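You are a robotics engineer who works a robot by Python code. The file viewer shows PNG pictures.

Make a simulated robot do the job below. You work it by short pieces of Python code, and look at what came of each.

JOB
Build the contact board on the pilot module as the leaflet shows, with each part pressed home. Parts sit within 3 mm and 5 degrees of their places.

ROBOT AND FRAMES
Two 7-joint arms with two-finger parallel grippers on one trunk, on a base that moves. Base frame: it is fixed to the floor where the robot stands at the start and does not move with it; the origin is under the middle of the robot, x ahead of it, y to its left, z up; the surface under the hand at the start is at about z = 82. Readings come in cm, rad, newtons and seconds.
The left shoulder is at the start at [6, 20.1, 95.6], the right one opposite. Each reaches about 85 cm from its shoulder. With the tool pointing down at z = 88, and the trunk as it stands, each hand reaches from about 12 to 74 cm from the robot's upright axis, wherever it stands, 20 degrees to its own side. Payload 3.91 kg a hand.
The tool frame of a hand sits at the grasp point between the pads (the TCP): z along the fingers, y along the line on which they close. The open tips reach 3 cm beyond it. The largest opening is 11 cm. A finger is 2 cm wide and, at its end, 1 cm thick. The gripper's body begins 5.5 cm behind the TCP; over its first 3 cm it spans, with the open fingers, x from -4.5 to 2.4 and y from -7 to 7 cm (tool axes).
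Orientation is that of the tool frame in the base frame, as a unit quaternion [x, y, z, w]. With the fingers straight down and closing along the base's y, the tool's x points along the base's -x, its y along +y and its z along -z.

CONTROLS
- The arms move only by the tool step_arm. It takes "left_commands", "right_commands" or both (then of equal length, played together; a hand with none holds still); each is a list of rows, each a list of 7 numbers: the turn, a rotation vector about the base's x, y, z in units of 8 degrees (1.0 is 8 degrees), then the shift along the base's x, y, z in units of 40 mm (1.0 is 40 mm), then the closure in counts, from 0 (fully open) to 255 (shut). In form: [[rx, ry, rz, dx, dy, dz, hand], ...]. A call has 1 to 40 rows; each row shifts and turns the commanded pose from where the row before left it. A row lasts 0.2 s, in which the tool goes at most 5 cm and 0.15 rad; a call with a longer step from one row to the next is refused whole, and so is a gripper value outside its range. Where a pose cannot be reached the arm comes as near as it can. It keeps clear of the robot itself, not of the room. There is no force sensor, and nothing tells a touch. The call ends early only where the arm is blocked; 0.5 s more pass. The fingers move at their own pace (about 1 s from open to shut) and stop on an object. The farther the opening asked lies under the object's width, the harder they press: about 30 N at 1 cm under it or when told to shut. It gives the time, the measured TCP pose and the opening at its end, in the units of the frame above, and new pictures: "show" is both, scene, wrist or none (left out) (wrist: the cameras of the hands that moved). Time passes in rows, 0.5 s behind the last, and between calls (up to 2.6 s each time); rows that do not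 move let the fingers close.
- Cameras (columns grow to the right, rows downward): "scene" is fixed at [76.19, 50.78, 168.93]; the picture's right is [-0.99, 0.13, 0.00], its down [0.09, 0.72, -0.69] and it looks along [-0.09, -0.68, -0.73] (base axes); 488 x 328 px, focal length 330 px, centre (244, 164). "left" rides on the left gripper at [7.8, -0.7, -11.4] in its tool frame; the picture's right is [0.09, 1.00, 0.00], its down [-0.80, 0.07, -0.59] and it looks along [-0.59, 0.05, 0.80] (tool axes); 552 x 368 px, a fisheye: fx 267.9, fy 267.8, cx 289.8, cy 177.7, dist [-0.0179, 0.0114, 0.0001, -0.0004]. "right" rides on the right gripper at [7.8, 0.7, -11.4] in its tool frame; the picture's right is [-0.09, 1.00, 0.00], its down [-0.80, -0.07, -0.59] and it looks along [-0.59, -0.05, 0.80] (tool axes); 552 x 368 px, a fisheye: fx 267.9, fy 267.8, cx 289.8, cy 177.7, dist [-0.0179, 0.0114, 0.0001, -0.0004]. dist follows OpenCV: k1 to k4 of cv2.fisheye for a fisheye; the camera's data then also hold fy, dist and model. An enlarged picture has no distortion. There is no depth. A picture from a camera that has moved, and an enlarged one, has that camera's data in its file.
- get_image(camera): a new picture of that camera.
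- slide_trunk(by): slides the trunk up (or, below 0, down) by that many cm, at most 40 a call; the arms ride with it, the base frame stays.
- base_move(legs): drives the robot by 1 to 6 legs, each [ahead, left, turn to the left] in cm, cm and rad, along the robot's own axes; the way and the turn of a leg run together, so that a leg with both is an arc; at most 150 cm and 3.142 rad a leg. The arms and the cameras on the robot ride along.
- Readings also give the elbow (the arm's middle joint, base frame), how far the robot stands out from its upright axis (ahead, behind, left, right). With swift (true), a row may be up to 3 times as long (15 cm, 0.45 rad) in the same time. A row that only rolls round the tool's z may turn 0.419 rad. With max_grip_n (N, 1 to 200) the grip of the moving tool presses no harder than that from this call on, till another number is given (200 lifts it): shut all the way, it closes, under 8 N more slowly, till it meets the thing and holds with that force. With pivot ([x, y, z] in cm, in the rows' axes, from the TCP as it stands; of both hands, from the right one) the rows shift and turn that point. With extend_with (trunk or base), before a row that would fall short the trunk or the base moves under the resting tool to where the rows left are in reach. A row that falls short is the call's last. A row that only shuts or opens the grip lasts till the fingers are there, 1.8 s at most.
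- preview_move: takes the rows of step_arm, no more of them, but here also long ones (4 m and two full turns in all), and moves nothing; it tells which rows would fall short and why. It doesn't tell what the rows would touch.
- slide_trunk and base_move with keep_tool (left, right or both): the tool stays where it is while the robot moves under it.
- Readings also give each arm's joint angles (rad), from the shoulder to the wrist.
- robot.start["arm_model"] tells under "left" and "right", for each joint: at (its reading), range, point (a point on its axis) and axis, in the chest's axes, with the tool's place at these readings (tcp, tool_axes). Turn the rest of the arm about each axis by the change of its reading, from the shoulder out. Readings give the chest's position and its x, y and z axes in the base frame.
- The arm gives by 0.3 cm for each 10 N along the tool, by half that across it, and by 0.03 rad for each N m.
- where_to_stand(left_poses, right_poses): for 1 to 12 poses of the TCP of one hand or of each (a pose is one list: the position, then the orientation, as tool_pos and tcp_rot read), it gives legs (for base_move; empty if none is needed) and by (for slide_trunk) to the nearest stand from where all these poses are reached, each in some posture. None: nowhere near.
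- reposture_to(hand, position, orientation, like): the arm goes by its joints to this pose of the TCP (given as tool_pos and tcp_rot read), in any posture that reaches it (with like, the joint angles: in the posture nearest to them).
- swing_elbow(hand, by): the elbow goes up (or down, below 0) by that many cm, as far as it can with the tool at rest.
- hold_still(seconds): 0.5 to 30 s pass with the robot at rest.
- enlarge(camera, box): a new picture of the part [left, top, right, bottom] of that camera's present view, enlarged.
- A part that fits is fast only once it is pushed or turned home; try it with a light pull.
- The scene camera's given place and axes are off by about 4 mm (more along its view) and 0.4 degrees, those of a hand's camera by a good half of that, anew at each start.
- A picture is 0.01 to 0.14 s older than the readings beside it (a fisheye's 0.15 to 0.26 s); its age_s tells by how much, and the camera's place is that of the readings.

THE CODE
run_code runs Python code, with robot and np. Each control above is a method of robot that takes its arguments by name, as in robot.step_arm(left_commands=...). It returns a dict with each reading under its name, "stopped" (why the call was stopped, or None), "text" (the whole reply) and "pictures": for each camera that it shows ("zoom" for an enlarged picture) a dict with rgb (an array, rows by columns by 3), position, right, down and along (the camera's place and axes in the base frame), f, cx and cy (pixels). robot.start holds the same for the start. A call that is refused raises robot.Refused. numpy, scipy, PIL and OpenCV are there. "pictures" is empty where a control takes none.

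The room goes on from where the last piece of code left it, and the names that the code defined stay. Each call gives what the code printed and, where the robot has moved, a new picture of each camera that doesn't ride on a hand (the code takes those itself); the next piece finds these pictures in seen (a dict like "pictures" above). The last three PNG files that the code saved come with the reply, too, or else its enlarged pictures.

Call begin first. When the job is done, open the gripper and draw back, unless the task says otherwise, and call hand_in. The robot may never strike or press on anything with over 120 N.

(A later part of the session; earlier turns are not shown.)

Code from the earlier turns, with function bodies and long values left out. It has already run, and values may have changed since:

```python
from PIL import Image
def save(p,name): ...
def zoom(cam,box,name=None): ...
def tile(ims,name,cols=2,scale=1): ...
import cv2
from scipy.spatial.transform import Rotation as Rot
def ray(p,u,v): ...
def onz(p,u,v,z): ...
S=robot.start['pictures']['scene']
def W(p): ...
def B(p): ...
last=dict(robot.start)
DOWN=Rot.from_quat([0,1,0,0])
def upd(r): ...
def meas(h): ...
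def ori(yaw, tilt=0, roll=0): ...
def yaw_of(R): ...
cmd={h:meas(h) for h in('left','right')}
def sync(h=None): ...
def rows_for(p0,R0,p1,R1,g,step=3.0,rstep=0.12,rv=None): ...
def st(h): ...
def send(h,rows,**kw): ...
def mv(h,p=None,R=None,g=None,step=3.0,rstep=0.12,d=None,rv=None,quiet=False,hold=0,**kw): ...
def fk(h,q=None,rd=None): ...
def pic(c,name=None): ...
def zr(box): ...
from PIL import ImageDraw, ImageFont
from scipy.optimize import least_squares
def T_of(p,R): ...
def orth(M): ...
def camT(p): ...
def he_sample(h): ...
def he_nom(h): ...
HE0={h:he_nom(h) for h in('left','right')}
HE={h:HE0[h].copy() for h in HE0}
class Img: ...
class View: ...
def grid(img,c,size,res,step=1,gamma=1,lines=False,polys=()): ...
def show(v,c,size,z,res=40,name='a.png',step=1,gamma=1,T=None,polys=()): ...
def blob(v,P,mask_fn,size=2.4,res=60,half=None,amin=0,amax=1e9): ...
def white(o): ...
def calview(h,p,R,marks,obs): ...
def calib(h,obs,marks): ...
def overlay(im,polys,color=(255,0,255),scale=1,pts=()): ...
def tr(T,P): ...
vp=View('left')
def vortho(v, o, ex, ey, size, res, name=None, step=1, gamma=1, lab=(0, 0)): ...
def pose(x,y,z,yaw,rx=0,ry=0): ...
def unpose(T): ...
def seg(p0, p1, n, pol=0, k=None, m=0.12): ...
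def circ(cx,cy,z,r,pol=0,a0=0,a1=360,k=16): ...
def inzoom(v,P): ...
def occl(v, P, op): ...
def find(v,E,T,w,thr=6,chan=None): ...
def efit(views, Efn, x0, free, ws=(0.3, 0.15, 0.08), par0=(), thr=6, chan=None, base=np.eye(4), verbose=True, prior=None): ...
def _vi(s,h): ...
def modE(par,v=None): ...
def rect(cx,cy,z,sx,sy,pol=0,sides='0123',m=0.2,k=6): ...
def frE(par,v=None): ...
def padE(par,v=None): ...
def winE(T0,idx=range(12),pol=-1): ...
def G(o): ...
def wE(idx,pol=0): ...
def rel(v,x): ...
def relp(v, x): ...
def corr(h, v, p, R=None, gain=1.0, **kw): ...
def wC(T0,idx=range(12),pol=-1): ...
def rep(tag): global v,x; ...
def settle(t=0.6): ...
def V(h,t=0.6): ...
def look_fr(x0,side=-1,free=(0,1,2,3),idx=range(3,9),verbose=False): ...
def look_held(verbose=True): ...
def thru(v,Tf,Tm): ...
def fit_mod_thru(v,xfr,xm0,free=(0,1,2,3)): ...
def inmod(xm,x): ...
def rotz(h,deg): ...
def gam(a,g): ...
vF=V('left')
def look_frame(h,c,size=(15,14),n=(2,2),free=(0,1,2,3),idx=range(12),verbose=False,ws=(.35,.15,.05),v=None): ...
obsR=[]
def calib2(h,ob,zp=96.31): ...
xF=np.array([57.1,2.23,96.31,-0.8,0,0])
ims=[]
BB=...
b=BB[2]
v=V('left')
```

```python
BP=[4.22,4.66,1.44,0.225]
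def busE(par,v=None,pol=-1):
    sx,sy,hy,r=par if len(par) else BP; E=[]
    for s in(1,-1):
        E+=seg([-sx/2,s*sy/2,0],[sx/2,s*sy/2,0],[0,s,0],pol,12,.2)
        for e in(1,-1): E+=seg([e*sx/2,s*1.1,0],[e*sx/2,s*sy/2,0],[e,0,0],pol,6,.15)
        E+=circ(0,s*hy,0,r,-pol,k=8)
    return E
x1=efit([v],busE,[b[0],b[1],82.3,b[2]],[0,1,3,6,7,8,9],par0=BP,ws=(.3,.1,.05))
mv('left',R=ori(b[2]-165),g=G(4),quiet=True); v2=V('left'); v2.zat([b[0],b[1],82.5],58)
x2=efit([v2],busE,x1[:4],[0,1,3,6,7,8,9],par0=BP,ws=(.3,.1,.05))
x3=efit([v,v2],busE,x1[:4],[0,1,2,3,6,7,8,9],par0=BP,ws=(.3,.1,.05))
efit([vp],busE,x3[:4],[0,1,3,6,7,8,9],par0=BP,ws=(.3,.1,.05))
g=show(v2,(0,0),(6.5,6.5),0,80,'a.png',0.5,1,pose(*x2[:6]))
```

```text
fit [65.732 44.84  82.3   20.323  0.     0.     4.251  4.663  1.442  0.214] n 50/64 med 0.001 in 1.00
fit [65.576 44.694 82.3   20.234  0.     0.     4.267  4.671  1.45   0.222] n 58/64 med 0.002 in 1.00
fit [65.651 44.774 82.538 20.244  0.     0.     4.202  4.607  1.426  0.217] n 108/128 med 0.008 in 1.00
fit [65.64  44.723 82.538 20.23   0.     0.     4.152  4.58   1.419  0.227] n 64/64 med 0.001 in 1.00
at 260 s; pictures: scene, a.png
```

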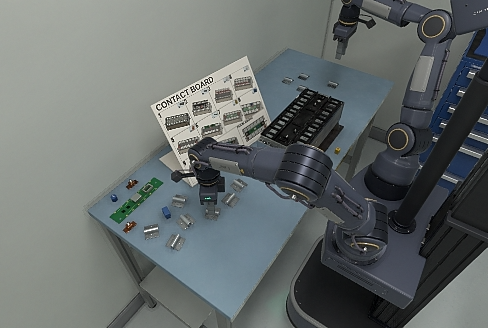

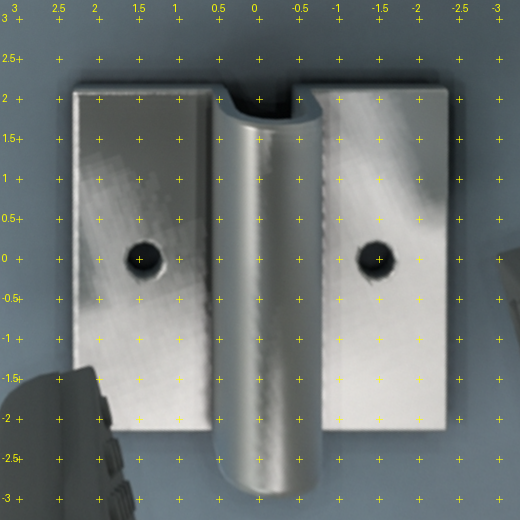

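```python
BP=[4.2,4.6,1.425,0.217]
def look_bus(h,x0,free=(0,1,3),ws=(.35,.12,.05),verbose=False,v=None):
    if v is None:
        v=V(h); P=np.array(x0[:3]); v.zat(P,268*3.6/np.linalg.norm(v.Tc()[:3,3]-P))
    x=efit([v],busE,x0,free,ws=ws,verbose=verbose); return v,x
mv('left',[65.65,44.77,88],ori(20.2),g=G(2.6),quiet=True)
x=np.array([65.65,44.77,82.5,20.2,0,0])
v,x=look_bus('left',x,(0,1,2,3)); print(x,relp(v,x),efit.info)
corr('left',v,x[:3]+[0,0,3.3],ori(x[3]),step=1)
v,x=look_bus('left',x,(0,1,2,3)); print(x,relp(v,x),efit.info)
rp=relp(v,x); dxy=Rot.from_euler('z',x[3],degrees=True).apply([rp[0],rp[1],0])
mv('left',d=dxy+[0,0,rp[2]+3.05],quiet=True); prev=-9
for k in range(6):
    v,x=look_bus('left',x,(0,1,2,3)); rp=relp(v,x); print(cmd['left'][0],v.Tt[:3,3],rp,np.round(efit.info,3))
    if rp[2]-prev<0.04: break
    prev=rp[2]; mv('left',d=[0,0,-0.12],quiet=True)
g=show(v,(0,0),(6.5,6.5),0,80,'a.png',0.5,1,pose(*x[:6]))
```

```text
[65.755 44.768 82.572 20.285  0.     0.   ] [ 0.19   0.016 -5.471  0.513 -0.288 -0.12 ] (38, 64, np.float64(0.0011859698598541968), np.float64(1.0))
[65.695 44.796 82.572 20.379  0.     0.   ] [-0.051  0.049 -3.274  0.09   0.241 -0.044] (21, 64, np.float64(0.0005523344500177885), np.float64(1.0))
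[65.738 44.899 85.604] [65.709 44.784 85.702] [-0.017  0.03  -3.08   0.072  0.143 -0.032] [22. 64.  0.  1.]
[65.738 44.899 85.484] [65.594 44.802 85.55 ] [ 0.043  0.006 -2.947  0.095  0.156 -0.067] [21. 64.  0.  1.]
[65.738 44.899 85.364] [65.67  44.861 85.24 ] [-0.017  0.    -2.77   0.105  0.229 -0.13 ] [22. 64.  0.  1.]
[65.738 44.899 85.244] [65.732 44.91  85.244] [-0.059 -0.039 -2.716  0.041  0.169 -0.075] [21. 64.  0.  1.]
[65.738 44.899 85.124] [65.684 44.857 85.309] [-0.058 -0.025 -2.704  0.071  0.113  0.075] [24.    64.     0.001  1.   ]
at 273 s; pictures: scene, a.png
```

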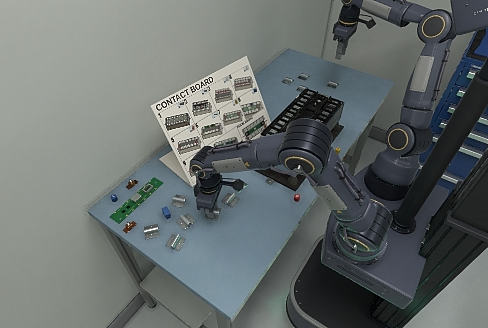

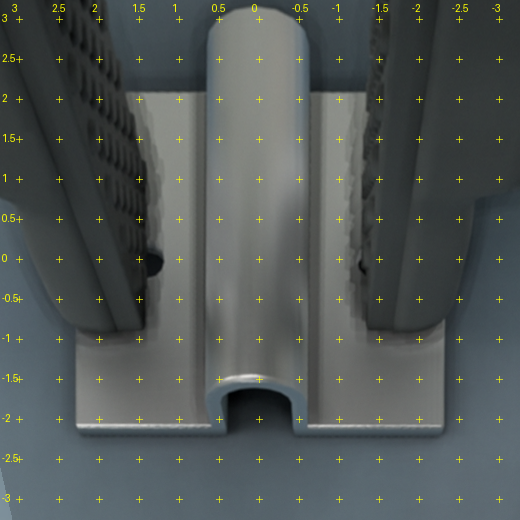

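```python
mv('left',d=[0,0,0.28],quiet=True); mv('left',g=G(1.7),quiet=True); mv('left',g=255,quiet=True,hold=2)
v,x=look_bus('left',x,(0,1,2,3)); print(last['left_opening'],relp(v,x)); Tb=rel(v,x)
mv('left',d=[0,0,3],step=1,quiet=True)
def held_bus(h,Tb,v=None,free=(0,1,2,3)):
    if v is None: v=V(h); v.zat(tr(v.Tt@Tb,[0,0,0]),60)
    x=efit([v],lambda p,vv:busE(p,vv,-1),unpose(v.Tt@Tb),free,ws=(.1,.05),verbose=False); return v,x
v,x=held_bus('left',Tb); print(relp(v,x),efit.info); Tb=rel(v,x)
mv('left',[62,40,103],ori(0),quiet=True)
TF=pose(*xF); tgt=TF@pose(5.08,-13.5,0.2,0)
Tt=tgt@pose(0,0,1.6,0)@np.linalg.inv(Tb)
mv('left',Tt[:3,3]+[0,0,2],Rot.from_matrix(Tt[:3,:3]),quiet=True); mv('left',Tt[:3,3],step=1)
v=V('left'); v.cover(tr(TF,[2.5,-11,0]),(11,16),96.5,(2,2))
v,xb=held_bus('left',Tb,v); print(relp(v,xb),efit.info)
v,x=look_frame('left',None,v=v,verbose=True)
show(v,(2.5,-11),(12,16),0,70,'a.png',1,0.7,pose(*x[:6]))
```

```text
1.1 [-0.089  0.025 -2.879  0.376  0.116 -0.208]
[-0.081  0.021 -2.9    0.366  0.116 -0.207] (22, 64, np.float64(4.440892098500626e-16), np.float64(1.0))
left pos [ 62.1  -11.35 100.83] yaw -1.22 zax [-0.003  0.001 -1.   ] open 1.1 err [ 0.02  0.   -0.18] rerr [ 0.18 -0.06 -0.05] q [-0.894, 1.204, 0.082, 0.45, -0.288, 1.77, 0.897]
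[-0.109  0.025 -2.838  0.214  0.116 -0.208] (22, 64, np.float64(0.0), np.float64(1.0))
fit [57.183  2.26  96.277 -1.094  0.     0.   ] n 102/368 med 0.007 in 0.87
at 285 s; pictures: scene, a.png
```

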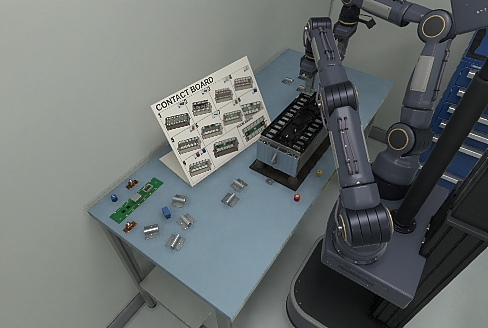

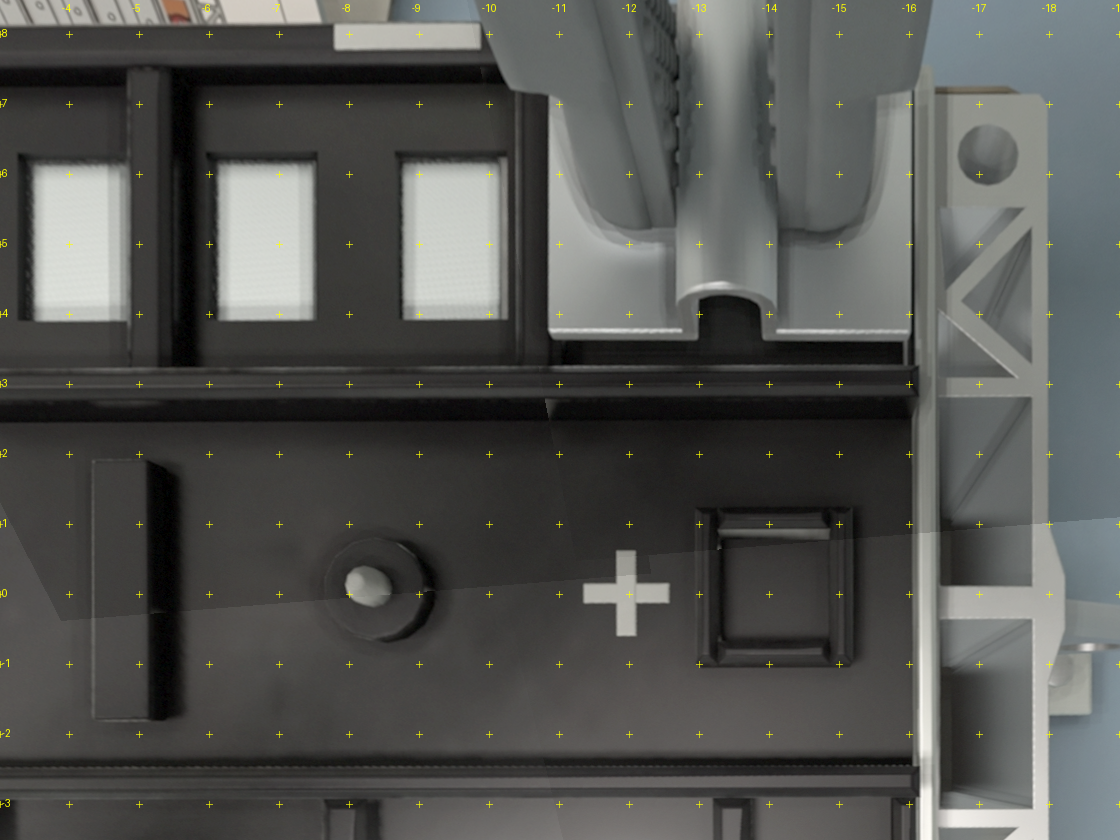

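```python
FP=[12.0,0.6,0.14,2.46,5.0,0.4,1.8,0.4]
def frX(T0):
    def f(par,v):
        ym,ha,hw,xr,ys,sw,sl,sh=par if len(par) else FP; c=tr(np.linalg.inv(T0),v.Tc()[:3,3]); E=[]
        E+=rect(0,ym,0,2*hw,2*ha,-1,'02',k=5,m=.12)+rect(0,ym,0,2*hw,2*ha,-1,'13',k=2,m=.12)
        for s in(1,-1):
            E+=rect(s*0.39,-ym,0,.3,2*hw,-1,'13',k=2,m=.1)+rect(0,-ym+s*0.39,0,2*hw,.3,-1,'02',k=2,m=.1)
        E+=rect(0,-ym,0,2*ha,.2,-1,'02',k=2,m=.09)+rect(0,-ym,0,.2,2*ha,-1,'13',k=2,m=.09)
        for s in(1,-1):
            if s*c[0]<1.2: E+=seg([s*xr,-15.5,0],[s*xr,15.5,0],[s,0,0],-1,40)
            for e in(1,-1):
                if e*(c[1]-s*5)>2.5: E+=seg([-sl,s*ys+e*sw,sh],[sl,s*ys+e*sw,sh],[0,e,0],-1,8,.3)
        return E
    return f
xa=efit([vF],wC(TF),xF,[0,1,2,3],ws=(.2,.1,.05))
efit([vF],frX(TF),xa,[6,7,8,9,11,13],par0=FP,ws=(.15,.07),thr=3)
xa=efit([v],wC(TF),xF,[0,1,2,3],ws=(.2,.1,.05))
efit([v],frX(TF),xa,[6,7,8,9,11],par0=FP,ws=(.15,.07),thr=3)
def dbg(v,Efn,x,c,size,res=70,name='a.png',par=(),gamma=.7):
    T=pose(*x[:6]); E=np.array(Efn(par,v)); ok,o,d,Q,s=find(v,E,T,0.08,3)
    g=show(v,c,size,0,res,None,1,gamma,T); I=Image.fromarray(g); dr=ImageDraw.Draw(I)
    Ti=np.linalg.inv(T); cc=tr(Ti,o)
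    for P,k,q in zip(E[:,:3],ok,tr(Ti,Q)):
        for X,col in((P,(255,0,255) if k else (0,80,255)),)+(((q,(0,255,0)),) if k else ()):
            X=cc+(X-cc)*(-cc[2]/(X[2]-cc[2])); u=(c[1]+size[1]/2-X[1])*res-.5; w=(c[0]+size[0]/2-X[0])*res-.5; dr.ellipse([u-1.2,w-1.2,u+1.2,w+1.2],fill=col)
    if name: I.save(name)
    return np.array(I)
dbg(v,lambda p,v:wC(TF)(p,v)+frX(TF)(p,v),xa,(2.5,-10),(12,15));
```

```text
fit [57.114  2.206 96.411 -0.797  0.     0.   ] n 217/272 med 0.004 in 0.93
fit [57.114  2.206 96.411 -0.797  0.     0.    11.977  0.618  0.153  2.485  5.     9.875  1.8   20.332] n 72/86 med 0.008 in 0.85
fit [57.177  2.251 96.283 -1.054  0.     0.   ] n 98/368 med 0.007 in 0.91
fit [57.177  2.251 96.283 -1.054  0.     0.    11.939  0.61   0.139  2.472  5.     0.324  1.8    0.4  ] n 55/94 med 0.009 in 1.00
at 285 s; pictures: a.png
```

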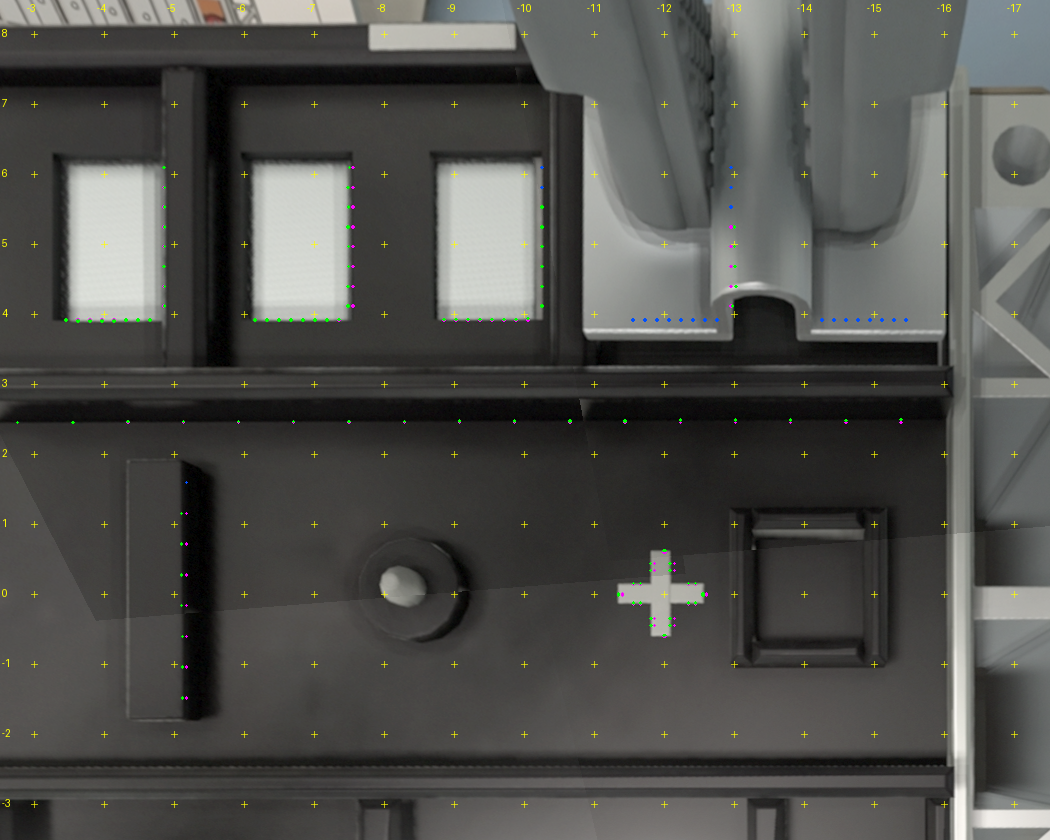

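```python
FP=[11.98,0.61,0.145,2.475,5.0,0.35,1.8,0.4]
BOX=[[s*2.68-.2,s*2.68+.2,-16,16,0,1.1] for s in(1,-1)]+[[2.8,7.4,y-.3,y+.3,0,.58] for y in(0,5.4,-5.4,10.8,-10.8)]+[[-7.4,-2.8,y-.3,y+.3,0,.58] for y in(2.7,-2.7,8.1,-8.1,13.5,-13.5)]
BOX+=[[-1,1,s*14.2-1,s*14.2+1,0,.9] for s in(1,-1)]+[[s*7.6-.3,s*7.6+.3,-16,16,0,.6] for s in(1,-1)]+[[-7.4,-2.8,s*15.95-.15,s*15.95+.15,0,.6] for s in(1,-1)]+[[2.8,7.4,s*15.95-.15,s*15.95+.15,0,.6] for s in(1,-1)]
PLACED=[]
def hit(c,P,b,m=0.05):
    lo=np.array(b[0::2])-m; hi=np.array(b[1::2])+m; d=P-c; d=np.where(np.abs(d)<1e-9,1e-9,d)
    t0=(lo-c)/d; t1=(hi-c)/d; tn=np.minimum(t0,t1).max(1); tf=np.maximum(t0,t1).min(1)
    return (tn<tf)&(tn<0.992)&(tf>0)
def frame_edges(v,T,held=()):
    E=np.array(wC(T)((),v)+frX(T)((),v)); c=tr(np.linalg.inv(T),v.Tc()[:3,3]); ok=np.ones(len(E),bool)
    for b in BOX: ok&=~hit(c,E[:,:3]-E[:,6:9]*0.06*(np.abs(np.abs(E[:,0:1])-2.475)<.01),b,0.03)
    for b in PLACED: ok&=~hit(c,E[:,:3],b,0.15)
    for Th,bs in held:
        Ti=np.linalg.inv(Th)
        for b in bs: ok&=~hit(tr(Ti,v.Tc()[:3,3]),tr(Ti@T,E[:,:3]),b,0.25)
    return E[ok]
def fit_frame(v,held=(),verbose=False):
    E=frame_edges(v,pose(*xF),held)
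    return efit([v],lambda p,vv:E,xF,[0,1,2,3],ws=(.3,.12,.06),thr=3.5,verbose=verbose,prior={2:0.03,3:0.08})
BUSBOX=[[-2.1,2.1,-2.3,2.3,-.2,0],[-2.1,2.1,-.6,.6,0,1.5]]
def measure_place(h,Tb,tgt,boxes=BUSBOX,size=(11,16),part=None):
    v=V(h); c=tr(v.Tt@T_of([0,0,0],DOWN),[-2.5,0,0]); v.cover(c,size,96.5,(2,2),yaw_of(Rot.from_matrix(v.Tt[:3,:3])))
    Tp=v.Tt@Tb
    x=fit_frame(v,[(Tp,boxes)]); inf=efit.info
    e=unpose(np.linalg.inv(pose(*x[:6])@tgt)@Tp)
    return v,x,e,inf
def lag(h,v): return v.Tt[2,3]-cmd[h][0][2]
def step_to(h,e,tgt,hgt,gxy=1.0,gyaw=1.0,tilt=False):
    Rt=(pose(*xF)@tgt)[:3,:3]; d=Rt@np.array([-e[0]*gxy,-e[1]*gxy,0]); d[2]=hgt-e[2]
    R=rotz(h,-e[3]*gyaw if abs(e[3])>0.25 else 0)
    if tilt: R=Rot.from_rotvec(-Rt@np.radians([e[4],e[5],0])*0.8)*R
    mv(h,d=d,R=R,quiet=True,step=0.4)
tgt=pose(5.1,-13.5,0.2,0)
for hgt in (1.4,0.85,0.8,None):
    v,x,e,inf=measure_place('left',Tb,tgt); print('e',e,'frame',x[:4],np.round(inf,3),'lag %.2f'%lag('left',v))
    if hgt: step_to('left',e,tgt,hgt)
show(v,(4,-13),(9,9),0.6,80,'a.png',1,0.7,pose(*x[:6]));
```

```text
e [ 0.075 -0.069  1.497 -0.1    0.213 -0.126] frame [57.155  2.29  96.288 -0.896] [124.    347.      0.009   0.944] lag -0.12
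e [-0.005 -0.083  1.421 -0.081  0.174 -0.135] frame [57.201  2.229 96.345 -0.853] [119.    347.      0.009   0.916] lag -0.05
e [-0.044  0.057  0.837 -0.123  0.173 -0.142] frame [57.172  2.337 96.289 -0.838] [124.    346.      0.009   0.944] lag -0.12
e [-0.071 -0.038  0.855 -0.085  0.157 -0.109] frame [57.097  2.291 96.424 -0.803] [118.    346.      0.009   0.924] lag 0.07
at 290 s; pictures: scene, a.png
```

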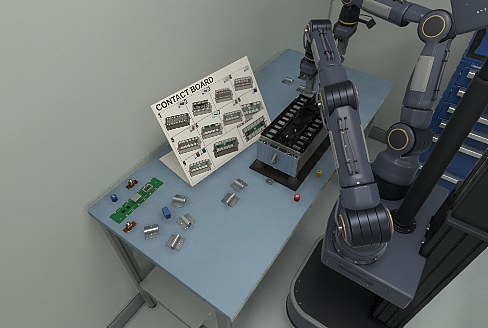

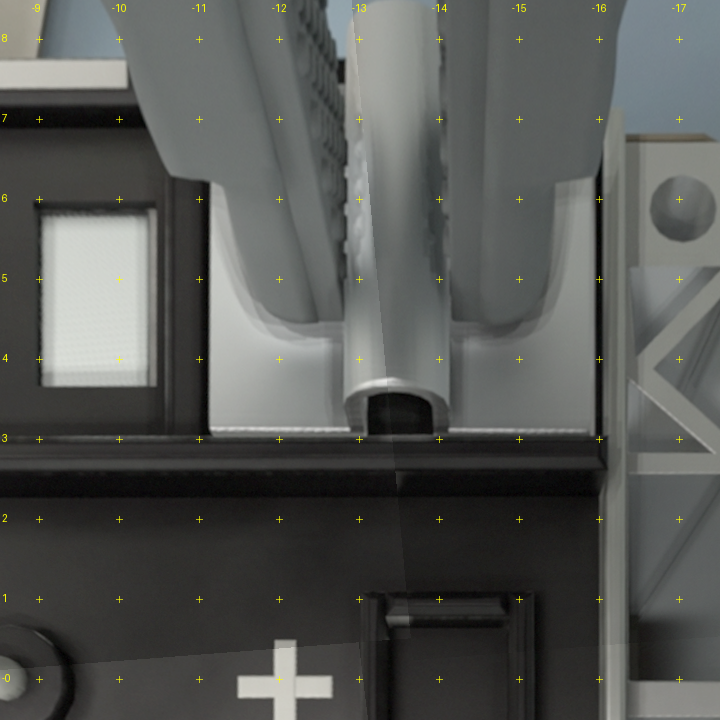

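```python
step_to('left',e,tgt,0.45,gxy=0.8)
for k in range(7):
    v,x,e,inf=measure_place('left',Tb,tgt); print('e',e,'frame',x[:4],'lag %.2f'%lag('left',v))
    if k==6 or lag('left',v)>0.75: break
    mv('left',d=[0,0,-0.2],quiet=True)
v.zat(tr(v.Tt@Tb,[0,0,0]),60); _,xb=held_bus('left',Tb,v); print(relp(v,xb))
show(v,(4,-13),(9,9),0.2,80,'a.png',1,0.7,pose(*x[:6]));
```

```text
e [-0.014 -0.047  0.426 -0.103  0.183 -0.083] frame [57.103  2.318 96.267 -0.824] lag -0.11
e [ 0.026 -0.058  0.189 -0.088  0.223 -0.119] frame [57.122  2.33  96.331 -0.826] lag -0.08
e [-0.036 -0.055  0.121 -0.077  0.144 -0.032] frame [57.118  2.336 96.338 -0.824] lag 0.06
e [-0.037 -0.052  0.129 -0.072  0.01  -0.165] frame [57.149  2.199 96.348 -0.94 ] lag 0.28
e [-0.035 -0.055  0.138 -0.071 -0.235 -0.229] frame [57.101  2.213 96.307 -0.787] lag 0.45
e [-0.034 -0.057  0.134 -0.059 -0.267 -0.258] frame [57.1    2.218 96.303 -0.795] lag 0.64
e [-0.033 -0.056  0.119 -0.045 -0.302 -0.353] frame [57.121  2.292 96.349 -0.871] lag 0.87
[ 0.523  0.03  -2.954  0.033  0.115 -0.205]
at 297 s; pictures: scene, a.png
```

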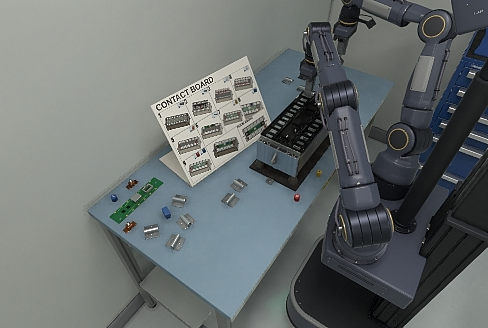

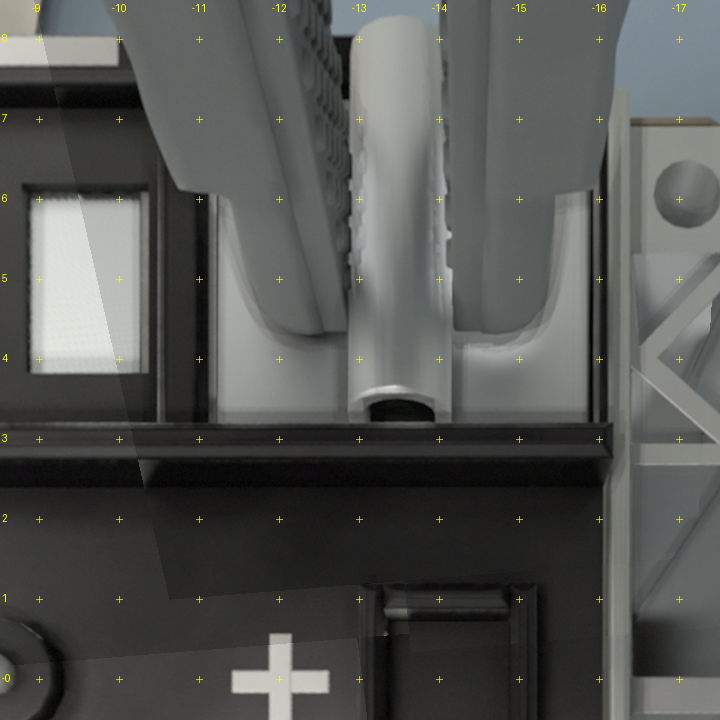

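```python
for dz in (0.95,0.3):
    mv('left',d=[0,0,dz],quiet=True,step=0.4)
    v,x,e,inf=measure_place('left',Tb,tgt); print('e',e,'frame',x[:4],'lag %.2f'%lag('left',v))
show(v,(4,-13),(9,9),0.2,60,'a.png',1,0.7,pose(*x[:6]));
```

```text
e [-0.033 -0.053  0.125 -0.078 -0.032 -0.2  ] frame [57.112  2.24  96.334 -0.772] lag -0.09
e [-0.021  0.002  0.457 -0.099  0.187 -0.106] frame [57.162  2.335 96.317 -0.85 ] lag -0.08
at 300 s; pictures: scene, a.png
```

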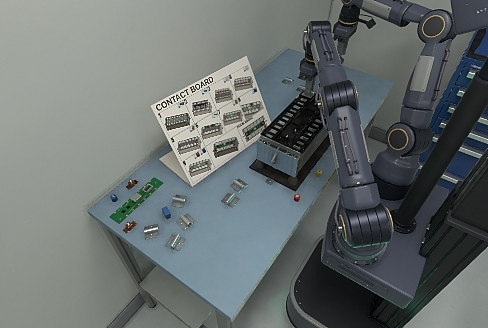

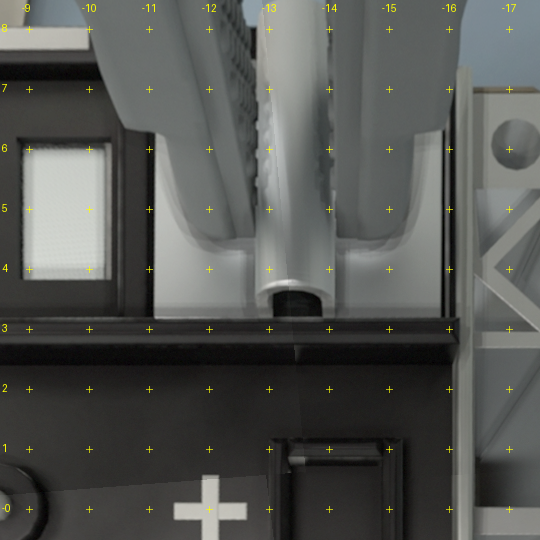

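```python
mv('left',d=[0.02,0.03,-0.4],quiet=True,step=0.3); mv('left',g=G(2.2),quiet=True,hold=1); mv('left',d=[0,0,3],step=1,quiet=True); mv('left',g=G(7),quiet=True)
mv('left',[64.5,-10,103],ori(0),quiet=True)
v=V('left'); v.cover(tr(TF,[4,-11,0]),(9,14),96.5,(2,2))
PL0=[[2.9,7.3,-15.9,-11.1,0,.3],[2.9,7.3,-14.1,-12.9,0,1.7]]
x=fit_frame(v,[(pose(*xF)@tgt,BUSBOX)],True)
xb=efit([v],busE,unpose(pose(*x[:6])@tgt),[0,1,2,3],ws=(.2,.1,.05)); print(unpose(np.linalg.inv(pose(*x[:6]))@pose(*xb[:6])))
g1=show(v,(5,-12.5),(7,9),0.2,90,None,1,0.7,pose(*x[:6]))
mv('left',[60,10,106],ori(0),quiet=True)
mv('right',[58,-24,106],ori(90,-20),g=0,quiet=True); mv('right',[62,-17,102],ori(90,-40),quiet=True)
vr=V('right'); i=vr.zat(tr(TF,[5.1,-12.5,0.2]),45)
tile([g1,gam(i.rgb[::-1,::-1],0.7)],'a.png')
```

```text
fit [57.095  2.313 96.34  -0.819  0.     0.   ] n 98/402 med 0.010 in 0.86
fit [ 61.981 -11.216  96.805  -0.977   0.      0.   ] n 63/64 med 0.006 in 0.98
[  5.079 -13.458   0.465  -0.158   0.      0.   ]
at 311 s; pictures: scene, a.png
```

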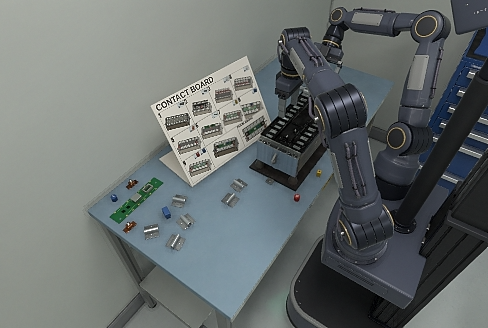

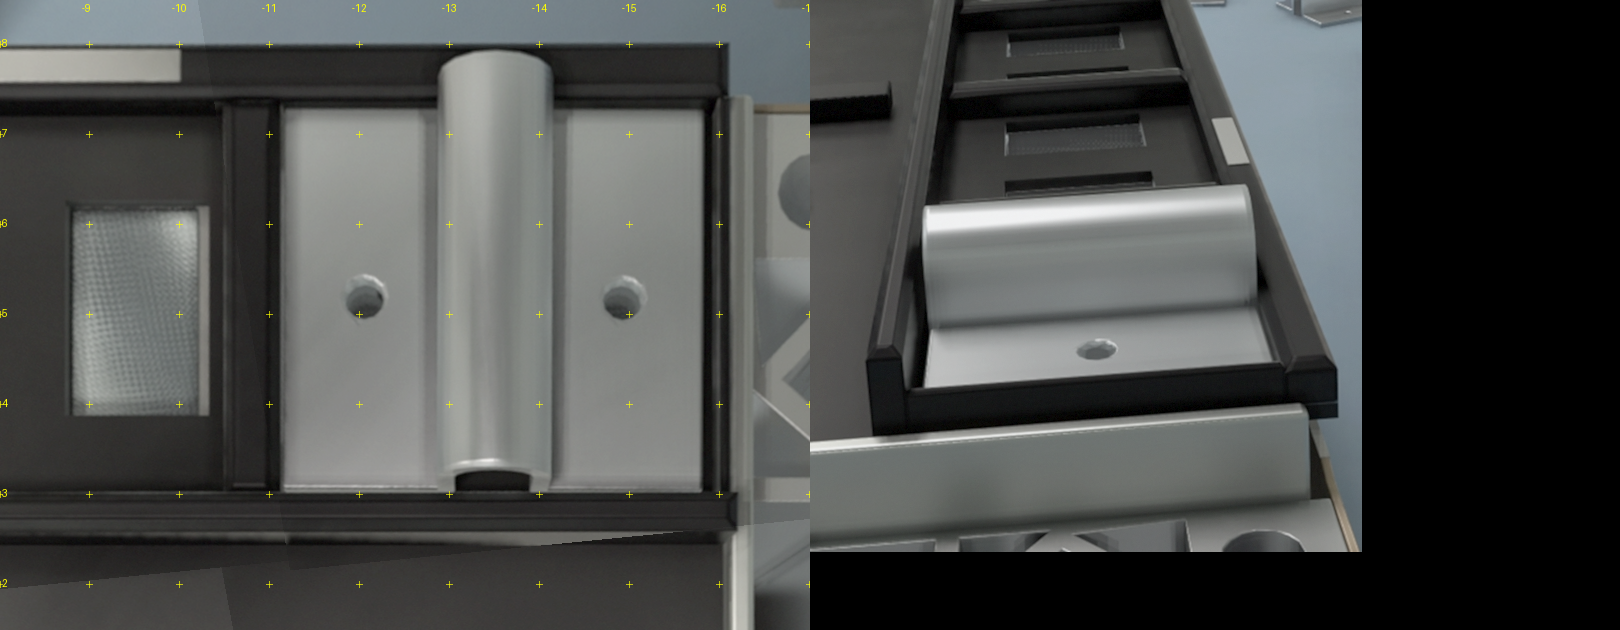

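```python
vr.cover(tr(TF,[2.5,-10,0]),(12,14),96.4,(2,2))
xr=fit_frame(vr,[(pose(*xF)@tgt,BUSBOX)],True)
E=frame_edges(vr,pose(*xr[:6]),[(pose(*xF)@tgt,BUSBOX)])
g1=dbg(vr,lambda p,v:E,xr,(2.5,-10.5),(12,13),70,None)
g2=show(vr,(5,-13.5),(7,7),0.2,100,None,0.5,0.7,pose(*xr[:6]))
tile([g1,g2],'a.png'); print(tr(np.linalg.inv(pose(*xr[:6])),vr.Tc()[:3,3]))
```

```text
fit [57.413  1.791 96.42  -0.521  0.     0.   ] n 52/145 med 0.000 in 0.96
[  4.343 -31.581   9.33 ]
at 311 s; pictures: a.png
```

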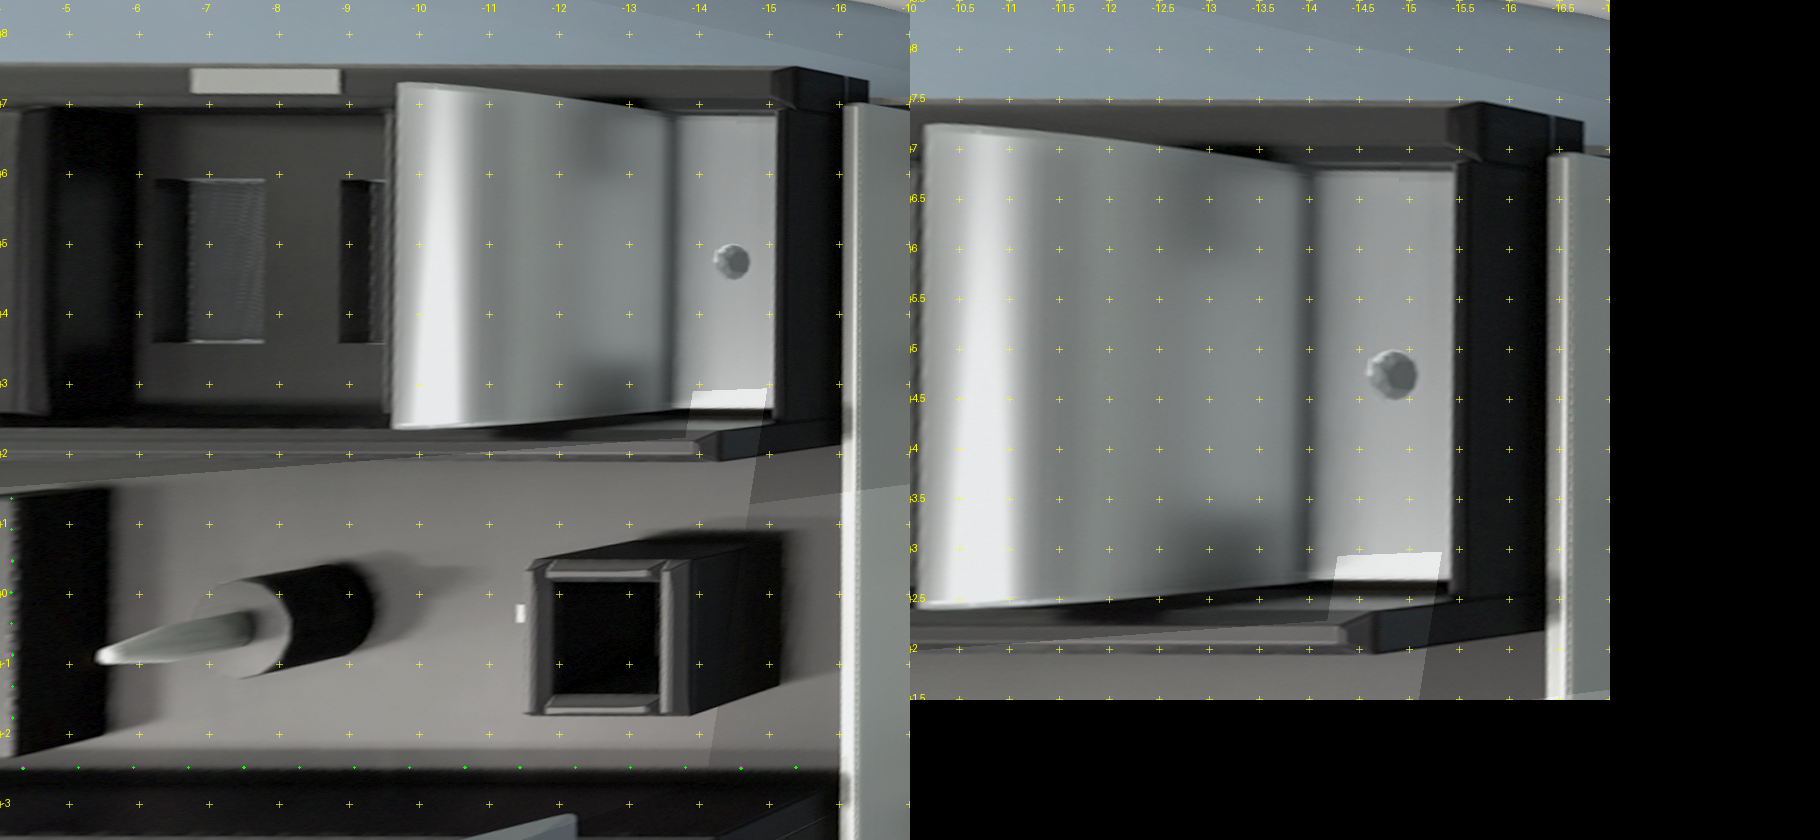

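```python
mv('right',[62,-24,103],quiet=True); settle(1)
Ph=tr(TF,[5.1,-13.5,0.8])
def watch():
    vv=View('right'); u,w=watch.uv; return vv.zbox([u-34,w-34,u+34,w+34])
vr=V('right'); watch.uv=np.round(vr.full.proj(Ph)); i0=watch()
def shift(i1,i0,P,half=22):
    u,w=np.round(i0.proj(P)).astype(int); a=cv2.cvtColor(i0.rgb,cv2.COLOR_RGB2GRAY)[w-half:w+half,u-half:u+half]; b=cv2.cvtColor(i1.rgb,cv2.COLOR_RGB2GRAY)[w-half-30:w+half+30,u-half-20:u+half+20]
    m=cv2.matchTemplate(b,a,cv2.TM_CCOEFF_NORMED); j,k=np.unravel_index(m.argmax(),m.shape)
    dj=0 if j in(0,m.shape[0]-1) else .5*(m[j-1,k]-m[j+1,k])/(m[j-1,k]-2*m[j,k]+m[j+1,k])
    sc=np.linalg.norm(i0.T()[:3,3]-P)/i0.f
    return round((j+dj-30)*sc,3),round((k-20)*sc,3),round(float(m.max()),2)
Pw=[tr(TF,[3.05,-13.5,1.6]),tr(TF,[7.15,-13.5,1.6]),tr(TF,[2.68,-16,1.0])]
Tt=TF@pose(5.08,-13.46,0.3,-0.15)@T_of([0,0,2.9],DOWN)
mv('left',Tt[:3,3]+[0,0,4],Rot.from_matrix(Tt[:3,:3]),g=G(2.4),quiet=True); mv('left',Tt[:3,3]+[0,0,0.6],quiet=True,step=1)
v,x,e,inf=measure_place('left',Tb,tgt); print(e); step_to('left',e,tgt,0.15)
v,x,e,inf=measure_place('left',Tb,tgt); print(e,lag('left',v)); print([shift(watch(),i0,P) for P in Pw])
mv('left',g=G(1.6),quiet=True); mv('left',g=255,quiet=True,hold=2); settle()
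i1=watch(); print('gripped',[shift(i1,i0,P) for P in Pw])
for k in range(4):
    mv('left',d=[0,0,-0.15],quiet=True); v=V('left'); i1=watch(); print('lag %.2f'%lag('left',v),[shift(i1,i0,P) for P in Pw])
tile([i0.rgb[::-1,::-1],i1.rgb[::-1,::-1]],'a.png')
```

```text
[-0.04  -0.048  0.687  0.174  0.321 -0.134]
[-0.034 -0.09   0.184  0.164  0.343 -0.116] 0.022515084455548617
[(np.float64(-0.027), np.float64(0.039), 0.97), (np.float64(-0.024), np.float64(0.039), 0.81), (np.float64(-0.018), np.float64(0.036), 0.95)]
gripped [(np.float64(-0.059), np.float64(0.131), 0.96), (np.float64(-0.034), np.float64(0.053), 0.76), (np.float64(-0.011), np.float64(0.036), 0.95)]
lag 0.15 [(np.float64(-0.044), np.float64(0.105), 0.96), (np.float64(-0.026), np.float64(0.039), 0.79), (np.float64(-0.007), np.float64(0.036), 0.95)]
lag 0.30 [(np.float64(-0.05), np.float64(0.092), 0.96), (np.float64(-0.034), np.float64(0.026), 0.78), (np.float64(-0.012), np.float64(0.024), 0.96)]
lag 0.44 [(np.float64(-0.052), np.float64(0.092), 0.96), (np.float64(-0.034), np.float64(0.026), 0.78), (np.float64(-0.012), np.float64(0.024), 0.95)]
lag 0.57 [(np.float64(-0.054), np.float64(0.092), 0.96), (np.float64(-0.035), np.float64(0.026), 0.78), (np.float64(-0.012), np.float64(0.012), 0.95)]
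at 326 s; pictures: scene, a.png
```

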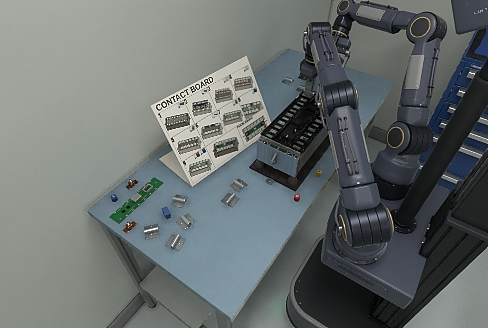

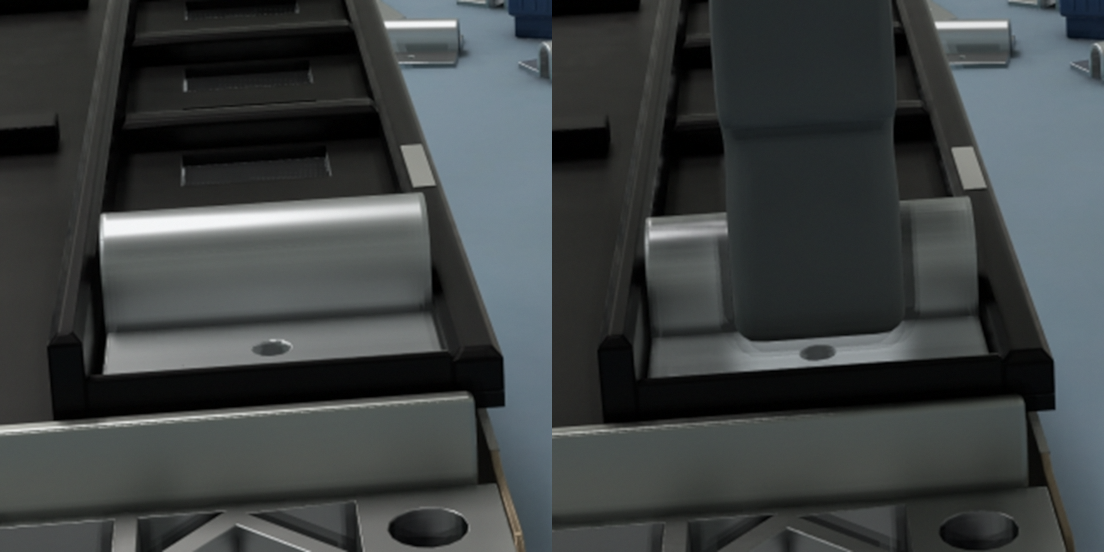

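```python
def sh(): 
    i1=watch(); return np.array([shift(i1,i0,P) for P in Pw])[:,:2].ravel()
for dz in (-0.45,-0.45,1.1,0.25,0.1,0.1,0.1,0.1):
    mv('left',d=[0,0,dz],quiet=True,step=0.3); v,x,e,inf=measure_place('left',Tb,tgt); print('cmd %.2f lag %.2f'%(cmd['left'][0][2],lag('left',v)),e[:3],sh())
tile([i0.rgb[::-1,::-1],watch().rgb[::-1,::-1]],'a.png')
```

```text
cmd 98.52 lag 1.03 [-0.076 -0.055  0.126] [-0.056  0.079 -0.035  0.013 -0.018  0.   ]
cmd 98.07 lag 1.24 [-0.061 -0.056 -0.05 ] [-0.082  0.039 -0.057 -0.013 -0.05  -0.024]
cmd 99.17 lag 0.14 [-0.065 -0.058 -0.041] [-0.101  0.092 -0.075  0.026 -0.069  0.012]
cmd 99.42 lag -0.07 [-0.063 -0.054 -0.034] [-0.084  0.092 -0.061  0.026 -0.052  0.024]
cmd 99.52 lag -0.17 [-0.066 -0.054 -0.032] [-0.073  0.105 -0.05   0.039 -0.042  0.024]
cmd 99.62 lag -0.27 [-0.066 -0.053 -0.032] [-0.066  0.105 -0.044  0.039 -0.032  0.024]
cmd 99.72 lag -0.35 [-0.069 -0.054 -0.024] [-0.06   0.105 -0.039  0.039 -0.027  0.036]
cmd 99.82 lag -0.43 [-0.07  -0.053 -0.015] [-0.039  0.105 -0.021  0.039 -0.001  0.036]
at 335 s; pictures: scene, a.png
```

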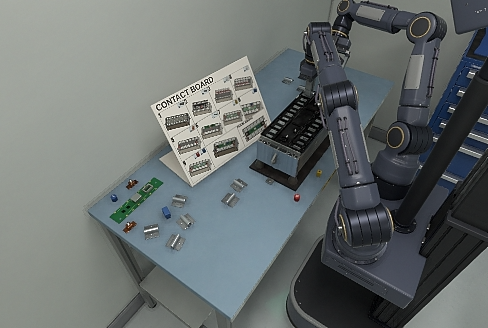

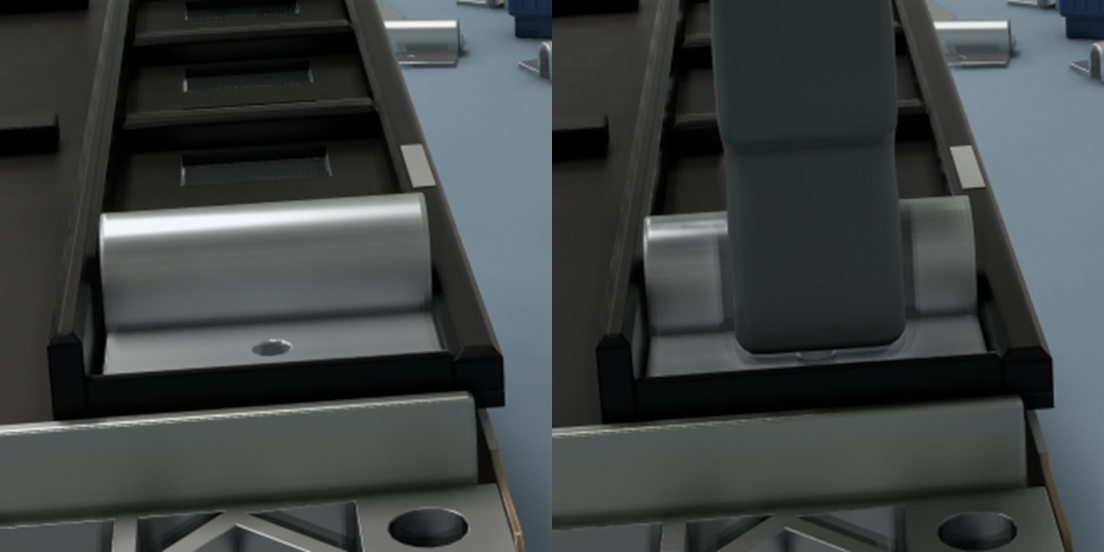

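```python
def release(h,op=2.2,up=3.5):
    mv(h,g=G(op),quiet=True,hold=1); mv(h,d=[0,0,up],step=1.2,quiet=True)
def busbox(x,y): return [[x-2.15,x+2.15,y-2.35,y+2.35,-.1,.25],[x-2.1,x+2.1,y-.6,y+.6,0,1.7]]
mv('left',d=[0,0,-0.35],quiet=True); release('left'); PLACED+=busbox(5.1,-13.5)
mv('right',[56,-34,106],ori(20,0),quiet=True)
TIP={'left':2.71,'right':2.71}
def pick_bus(h,b,yaw=None,zsafe=103):
    yaw=b[2] if yaw is None else yaw
    mv(h,[cmd[h][0][0],cmd[h][0][1],max(zsafe,cmd[h][0][2])],quiet=True)
    mv(h,[b[0],b[1],zsafe],ori(yaw),g=G(3.2),quiet=True); mv(h,[b[0],b[1],88.3],quiet=True)
    v,x=look_bus(h,np.array([b[0],b[1],82.55,yaw,0,0]),ws=(.5,.2,.1,.05)); inf=efit.info
    v,x=look_bus(h,x,(0,1,2,3),(.1,.05),v=v); print('seen',x[:4],np.round(efit.info,3))
    assert inf[0]>25 and inf[3]>.8 and abs(x[2]-82.55)<.35
    mv(h,g=G(2.6),quiet=True); corr(h,v,x[:3]+[0,0,3.3],ori(x[3]),step=1)
    for k in range(4):
        v,x=look_bus(h,x,(0,1,2,3),(.25,.1,.05)); rp=relp(v,x)
        assert efit.info[0]>14 and abs(x[2]-82.55)<.35,(x,efit.info)
        dz=rp[2]+TIP[h]+0.1
        if k>0 and abs(dz)<0.06 and abs(rp[0])<.12 and abs(rp[1])<.08: break
        mv(h,d=Rot.from_euler('z',x[3],degrees=True).apply([rp[0],rp[1],0])+[0,0,dz],R=rotz(h,rp[3] if abs(rp[3])>.4 else 0),quiet=True)
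    mv(h,g=G(1.6),quiet=True); mv(h,g=255,quiet=True,hold=2)
    Tb=rel(v,x); mv(h,d=[0,0,3],step=1,quiet=True)
    v,x=held_bus(h,T_of([0,0,0],DOWN)@pose(rp[0],0.02,rp[2],0.2),free=(0,1,3)); print('held',last[h+'_opening'],'pre',rp[:4],'now',relp(v,x)[:4],np.round(efit.info,3))
    assert 0.95<last[h+'_opening']<1.3 and efit.info[0]>12
    mv(h,[cmd[h][0][0],cmd[h][0][1],zsafe],quiet=True)
    return rel(v,x)
def approach(h,Tb,tgt,boxes=BUSBOX,hs=(1.5,0.85),tol=0.06,via=None):
    Tt=pose(*xF)@tgt@pose(0,0,hs[0]+0.3,0)@np.linalg.inv(Tb); R=Rot.from_matrix(Tt[:3,:3])
    mv(h,[Tt[0,3],Tt[1,3],max(cmd[h][0][2],Tt[2,3]+1)],R,quiet=True); mv(h,Tt[:3,3],step=1,quiet=True)
    v,x,e,inf=measure_place(h,Tb,tgt,boxes)
    for j,hg in enumerate(hs):
        for k in range(4):
            assert inf[0]>20 and inf[3]>.7 and np.abs(x[:3]-xF[:3]).max()<.4,(x,inf)
            step_to(h,e,tgt,hg,gxy=1 if k==0 else .7,tilt=(j==0 and k==0))
            v,x,e,inf=measure_place(h,Tb,tgt,boxes)
            if np.abs(e[:2]).max()<(tol if j==len(hs)-1 else 2*tol) and abs(e[3])<.4: break
        print('h',hg,'e',e,'frame',x[:4],np.round(inf,2),'lag %.2f'%lag(h,v))
    return v,x,e
def press(h,Tb,tgt,v,e,forces=(40,50),boxes=BUSBOX,pull=0.3):
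    # v,e: last free-air measurement
    off=e[2]-cmd[h][0][2]   # e_z = cmd_z+off in free air
    def to(z): mv(h,[cmd[h][0][0],cmd[h][0][1],z-off],quiet=True,step=0.25)
    def M(tag):
        v,x,e,inf=measure_place(h,Tb,tgt,boxes); F=(e[2]-(cmd[h][0][2]+off))/0.03; print('  ',tag,'e',e,'F %.0f'%F); return v,x,e,F
    step_to(h,e,tgt,e[2],gxy=.7); to(0.4); v,x,e,F=M('in')
    assert F<8,'early contact'
    to(-0.1); v,x,e,F=M('touch'); z0=e[2]
    assert z0<0.35,'stuck high'
    for f in forces:
        to(e[2]-f*0.03-0.05); v,x,e,F=M('press'); zp=e[2]
        to(zp+pull); v,x,e,F=M('pull')
        if e[2]<zp+0.1:
            to(zp); return True,v,x
        e[2]=zp
    to(zp); return False,v,x
Tb=pick_bus('left',BB[0]); tgt=pose(5.1,-8.1,0.2,0)
v,x,e=approach('left',Tb,tgt)
ok,v,x=press('left',Tb,tgt,v,e,(15,28,38,46)); print(ok)
show(v,(4,-8.1),(9,12),0.2,50,'a.png',1,0.7,pose(*x[:6]));
```

```text
seen [65.417 30.835 82.47  -7.923] [49.    64.     0.001  1.   ]
held 1.08 pre [-0.06  -0.069 -2.764  0.032] now [-0.075  0.014 -2.764  0.386] [22. 64.  0.  1.]
h 1.5 e [ 0.01   0.061  1.494 -0.228  0.076 -0.002] frame [57.15   2.209 96.322 -0.761] [138.   340.     0.01   0.93] lag -0.02
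h 0.85 e [ 0.035  0.017  0.913 -0.223  0.117  0.05 ] frame [57.116  2.276 96.295 -0.837] [134.   338.     0.01   0.94] lag -0.06
   in e [ 0.005 -0.     0.437 -0.182  0.04   0.169] F 1
   touch e [-0.063 -0.021  0.188 -0.194 -0.002  0.227] F 10
   press e [-0.062 -0.022  0.184 -0.214 -0.229  0.058] F 17
   pull e [-0.062 -0.022  0.184 -0.212 -0.059  0.202] F -10
True
at 371 s; pictures: scene, a.png
```

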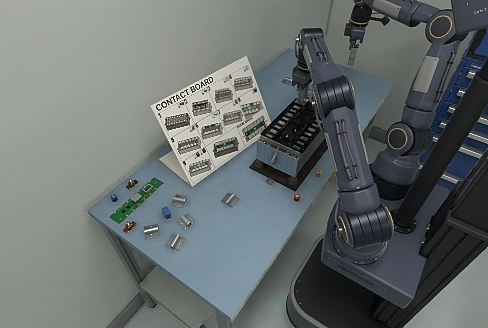

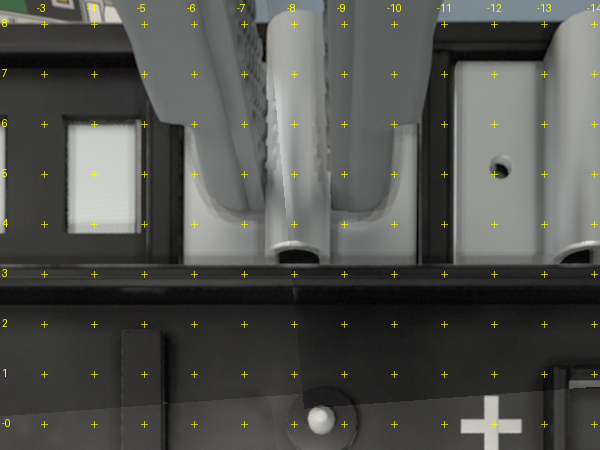

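```python
def finish(h,f=25,op=2.2):
    mv(h,d=[0,0,-f*0.03],quiet=True,step=0.25,hold=2); mv(h,d=[0,0,f*0.03-0.03],quiet=True,step=0.3,hold=1); release(h,op)
def do_bus(h,b,x_,y_,yaw=None,pyaw=0):
    Tb=pick_bus(h,b,yaw); tgt=pose(x_,y_,0.2,pyaw)
    v,x,e=approach(h,Tb,tgt)
    ok,v,x=press(h,Tb,tgt,v,e,(22,35,46),pull=0.27); print('latched',ok)
    assert ok
    finish(h); PLACED.extend(busbox(x_,y_))
def overview(h,c,size=(12,22),res=45,name='a.png'):
    v=V(h); v.cover(tr(TF,[c[0],c[1],0]),size,96.5,(2,2)); return show(v,c,size,0.2,res,name,1,0.8,TF)
finish('left'); PLACED+=busbox(5.1,-8.1)
do_bus('left',[64.05,37.4,-89.5],5.08,-2.7)
do_bus('left',[70.72,51.97,-13],5.08,2.7)
mv('left',[65,1,107],g=0,quiet=True); overview('left',(4,-4),(10,26));
```

```text
seen [ 64.109  37.452  82.597 -89.157] [49.    64.     0.001  1.   ]
held 1.08 pre [-0.014  0.033 -2.783  0.289] now [-0.035  0.052 -2.783  1.61 ] [17.    64.     0.004  1.   ]
h 1.5 e [ 0.021 -0.049  1.451 -0.056 -0.013 -0.051] frame [57.122  2.209 96.339 -0.851] [137.   313.     0.01   0.98] lag 0.02
h 0.85 e [ 0.043 -0.013  0.923 -0.047  0.092 -0.132] frame [57.122  2.205 96.298 -0.81 ] [140.   312.     0.01   0.99] lag 0.05
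   in e [-0.042  0.057  0.305  0.033 -0.194  0.054] F -3
   touch e [-0.068  0.024  0.129  0.028 -0.045  0.064] F 8
   press e [-0.065  0.024  0.124  0.009 -0.337 -0.332] F 23
   pull e [-0.064  0.022  0.125  0.002  0.017  0.004] F -9
latched True
seen [ 70.64   51.981  82.578 -12.781] [47.    64.     0.001  1.   ]
held 1.08 pre [-0.026 -0.002 -2.844  0.093] now [ 0.009  0.025 -2.843  0.067] [22.    64.     0.001  1.   ]
h 1.5 e [-0.036 -0.099  1.51  -0.153  0.1   -0.206] frame [57.137  2.135 96.386 -0.917] [138.   299.     0.01   0.93] lag 0.06
h 0.85 e [ 0.043  0.056  0.804 -0.183  0.097 -0.085] frame [57.119  2.123 96.394 -0.872] [132.   298.     0.01   0.95] lag 0.03
   in e [ 0.066  0.046  0.488 -0.195  0.108 -0.213] F 3
   touch e [-0.009  0.004  0.089 -0.148  0.077  0.176] F 6
   press e [-0.009  0.002  0.086 -0.139  0.142  0.116] F 24
   pull e [-0.009  0.005  0.089 -0.144  0.269  0.245] F -9
latched True
at 447 s; pictures: scene, a.png
```

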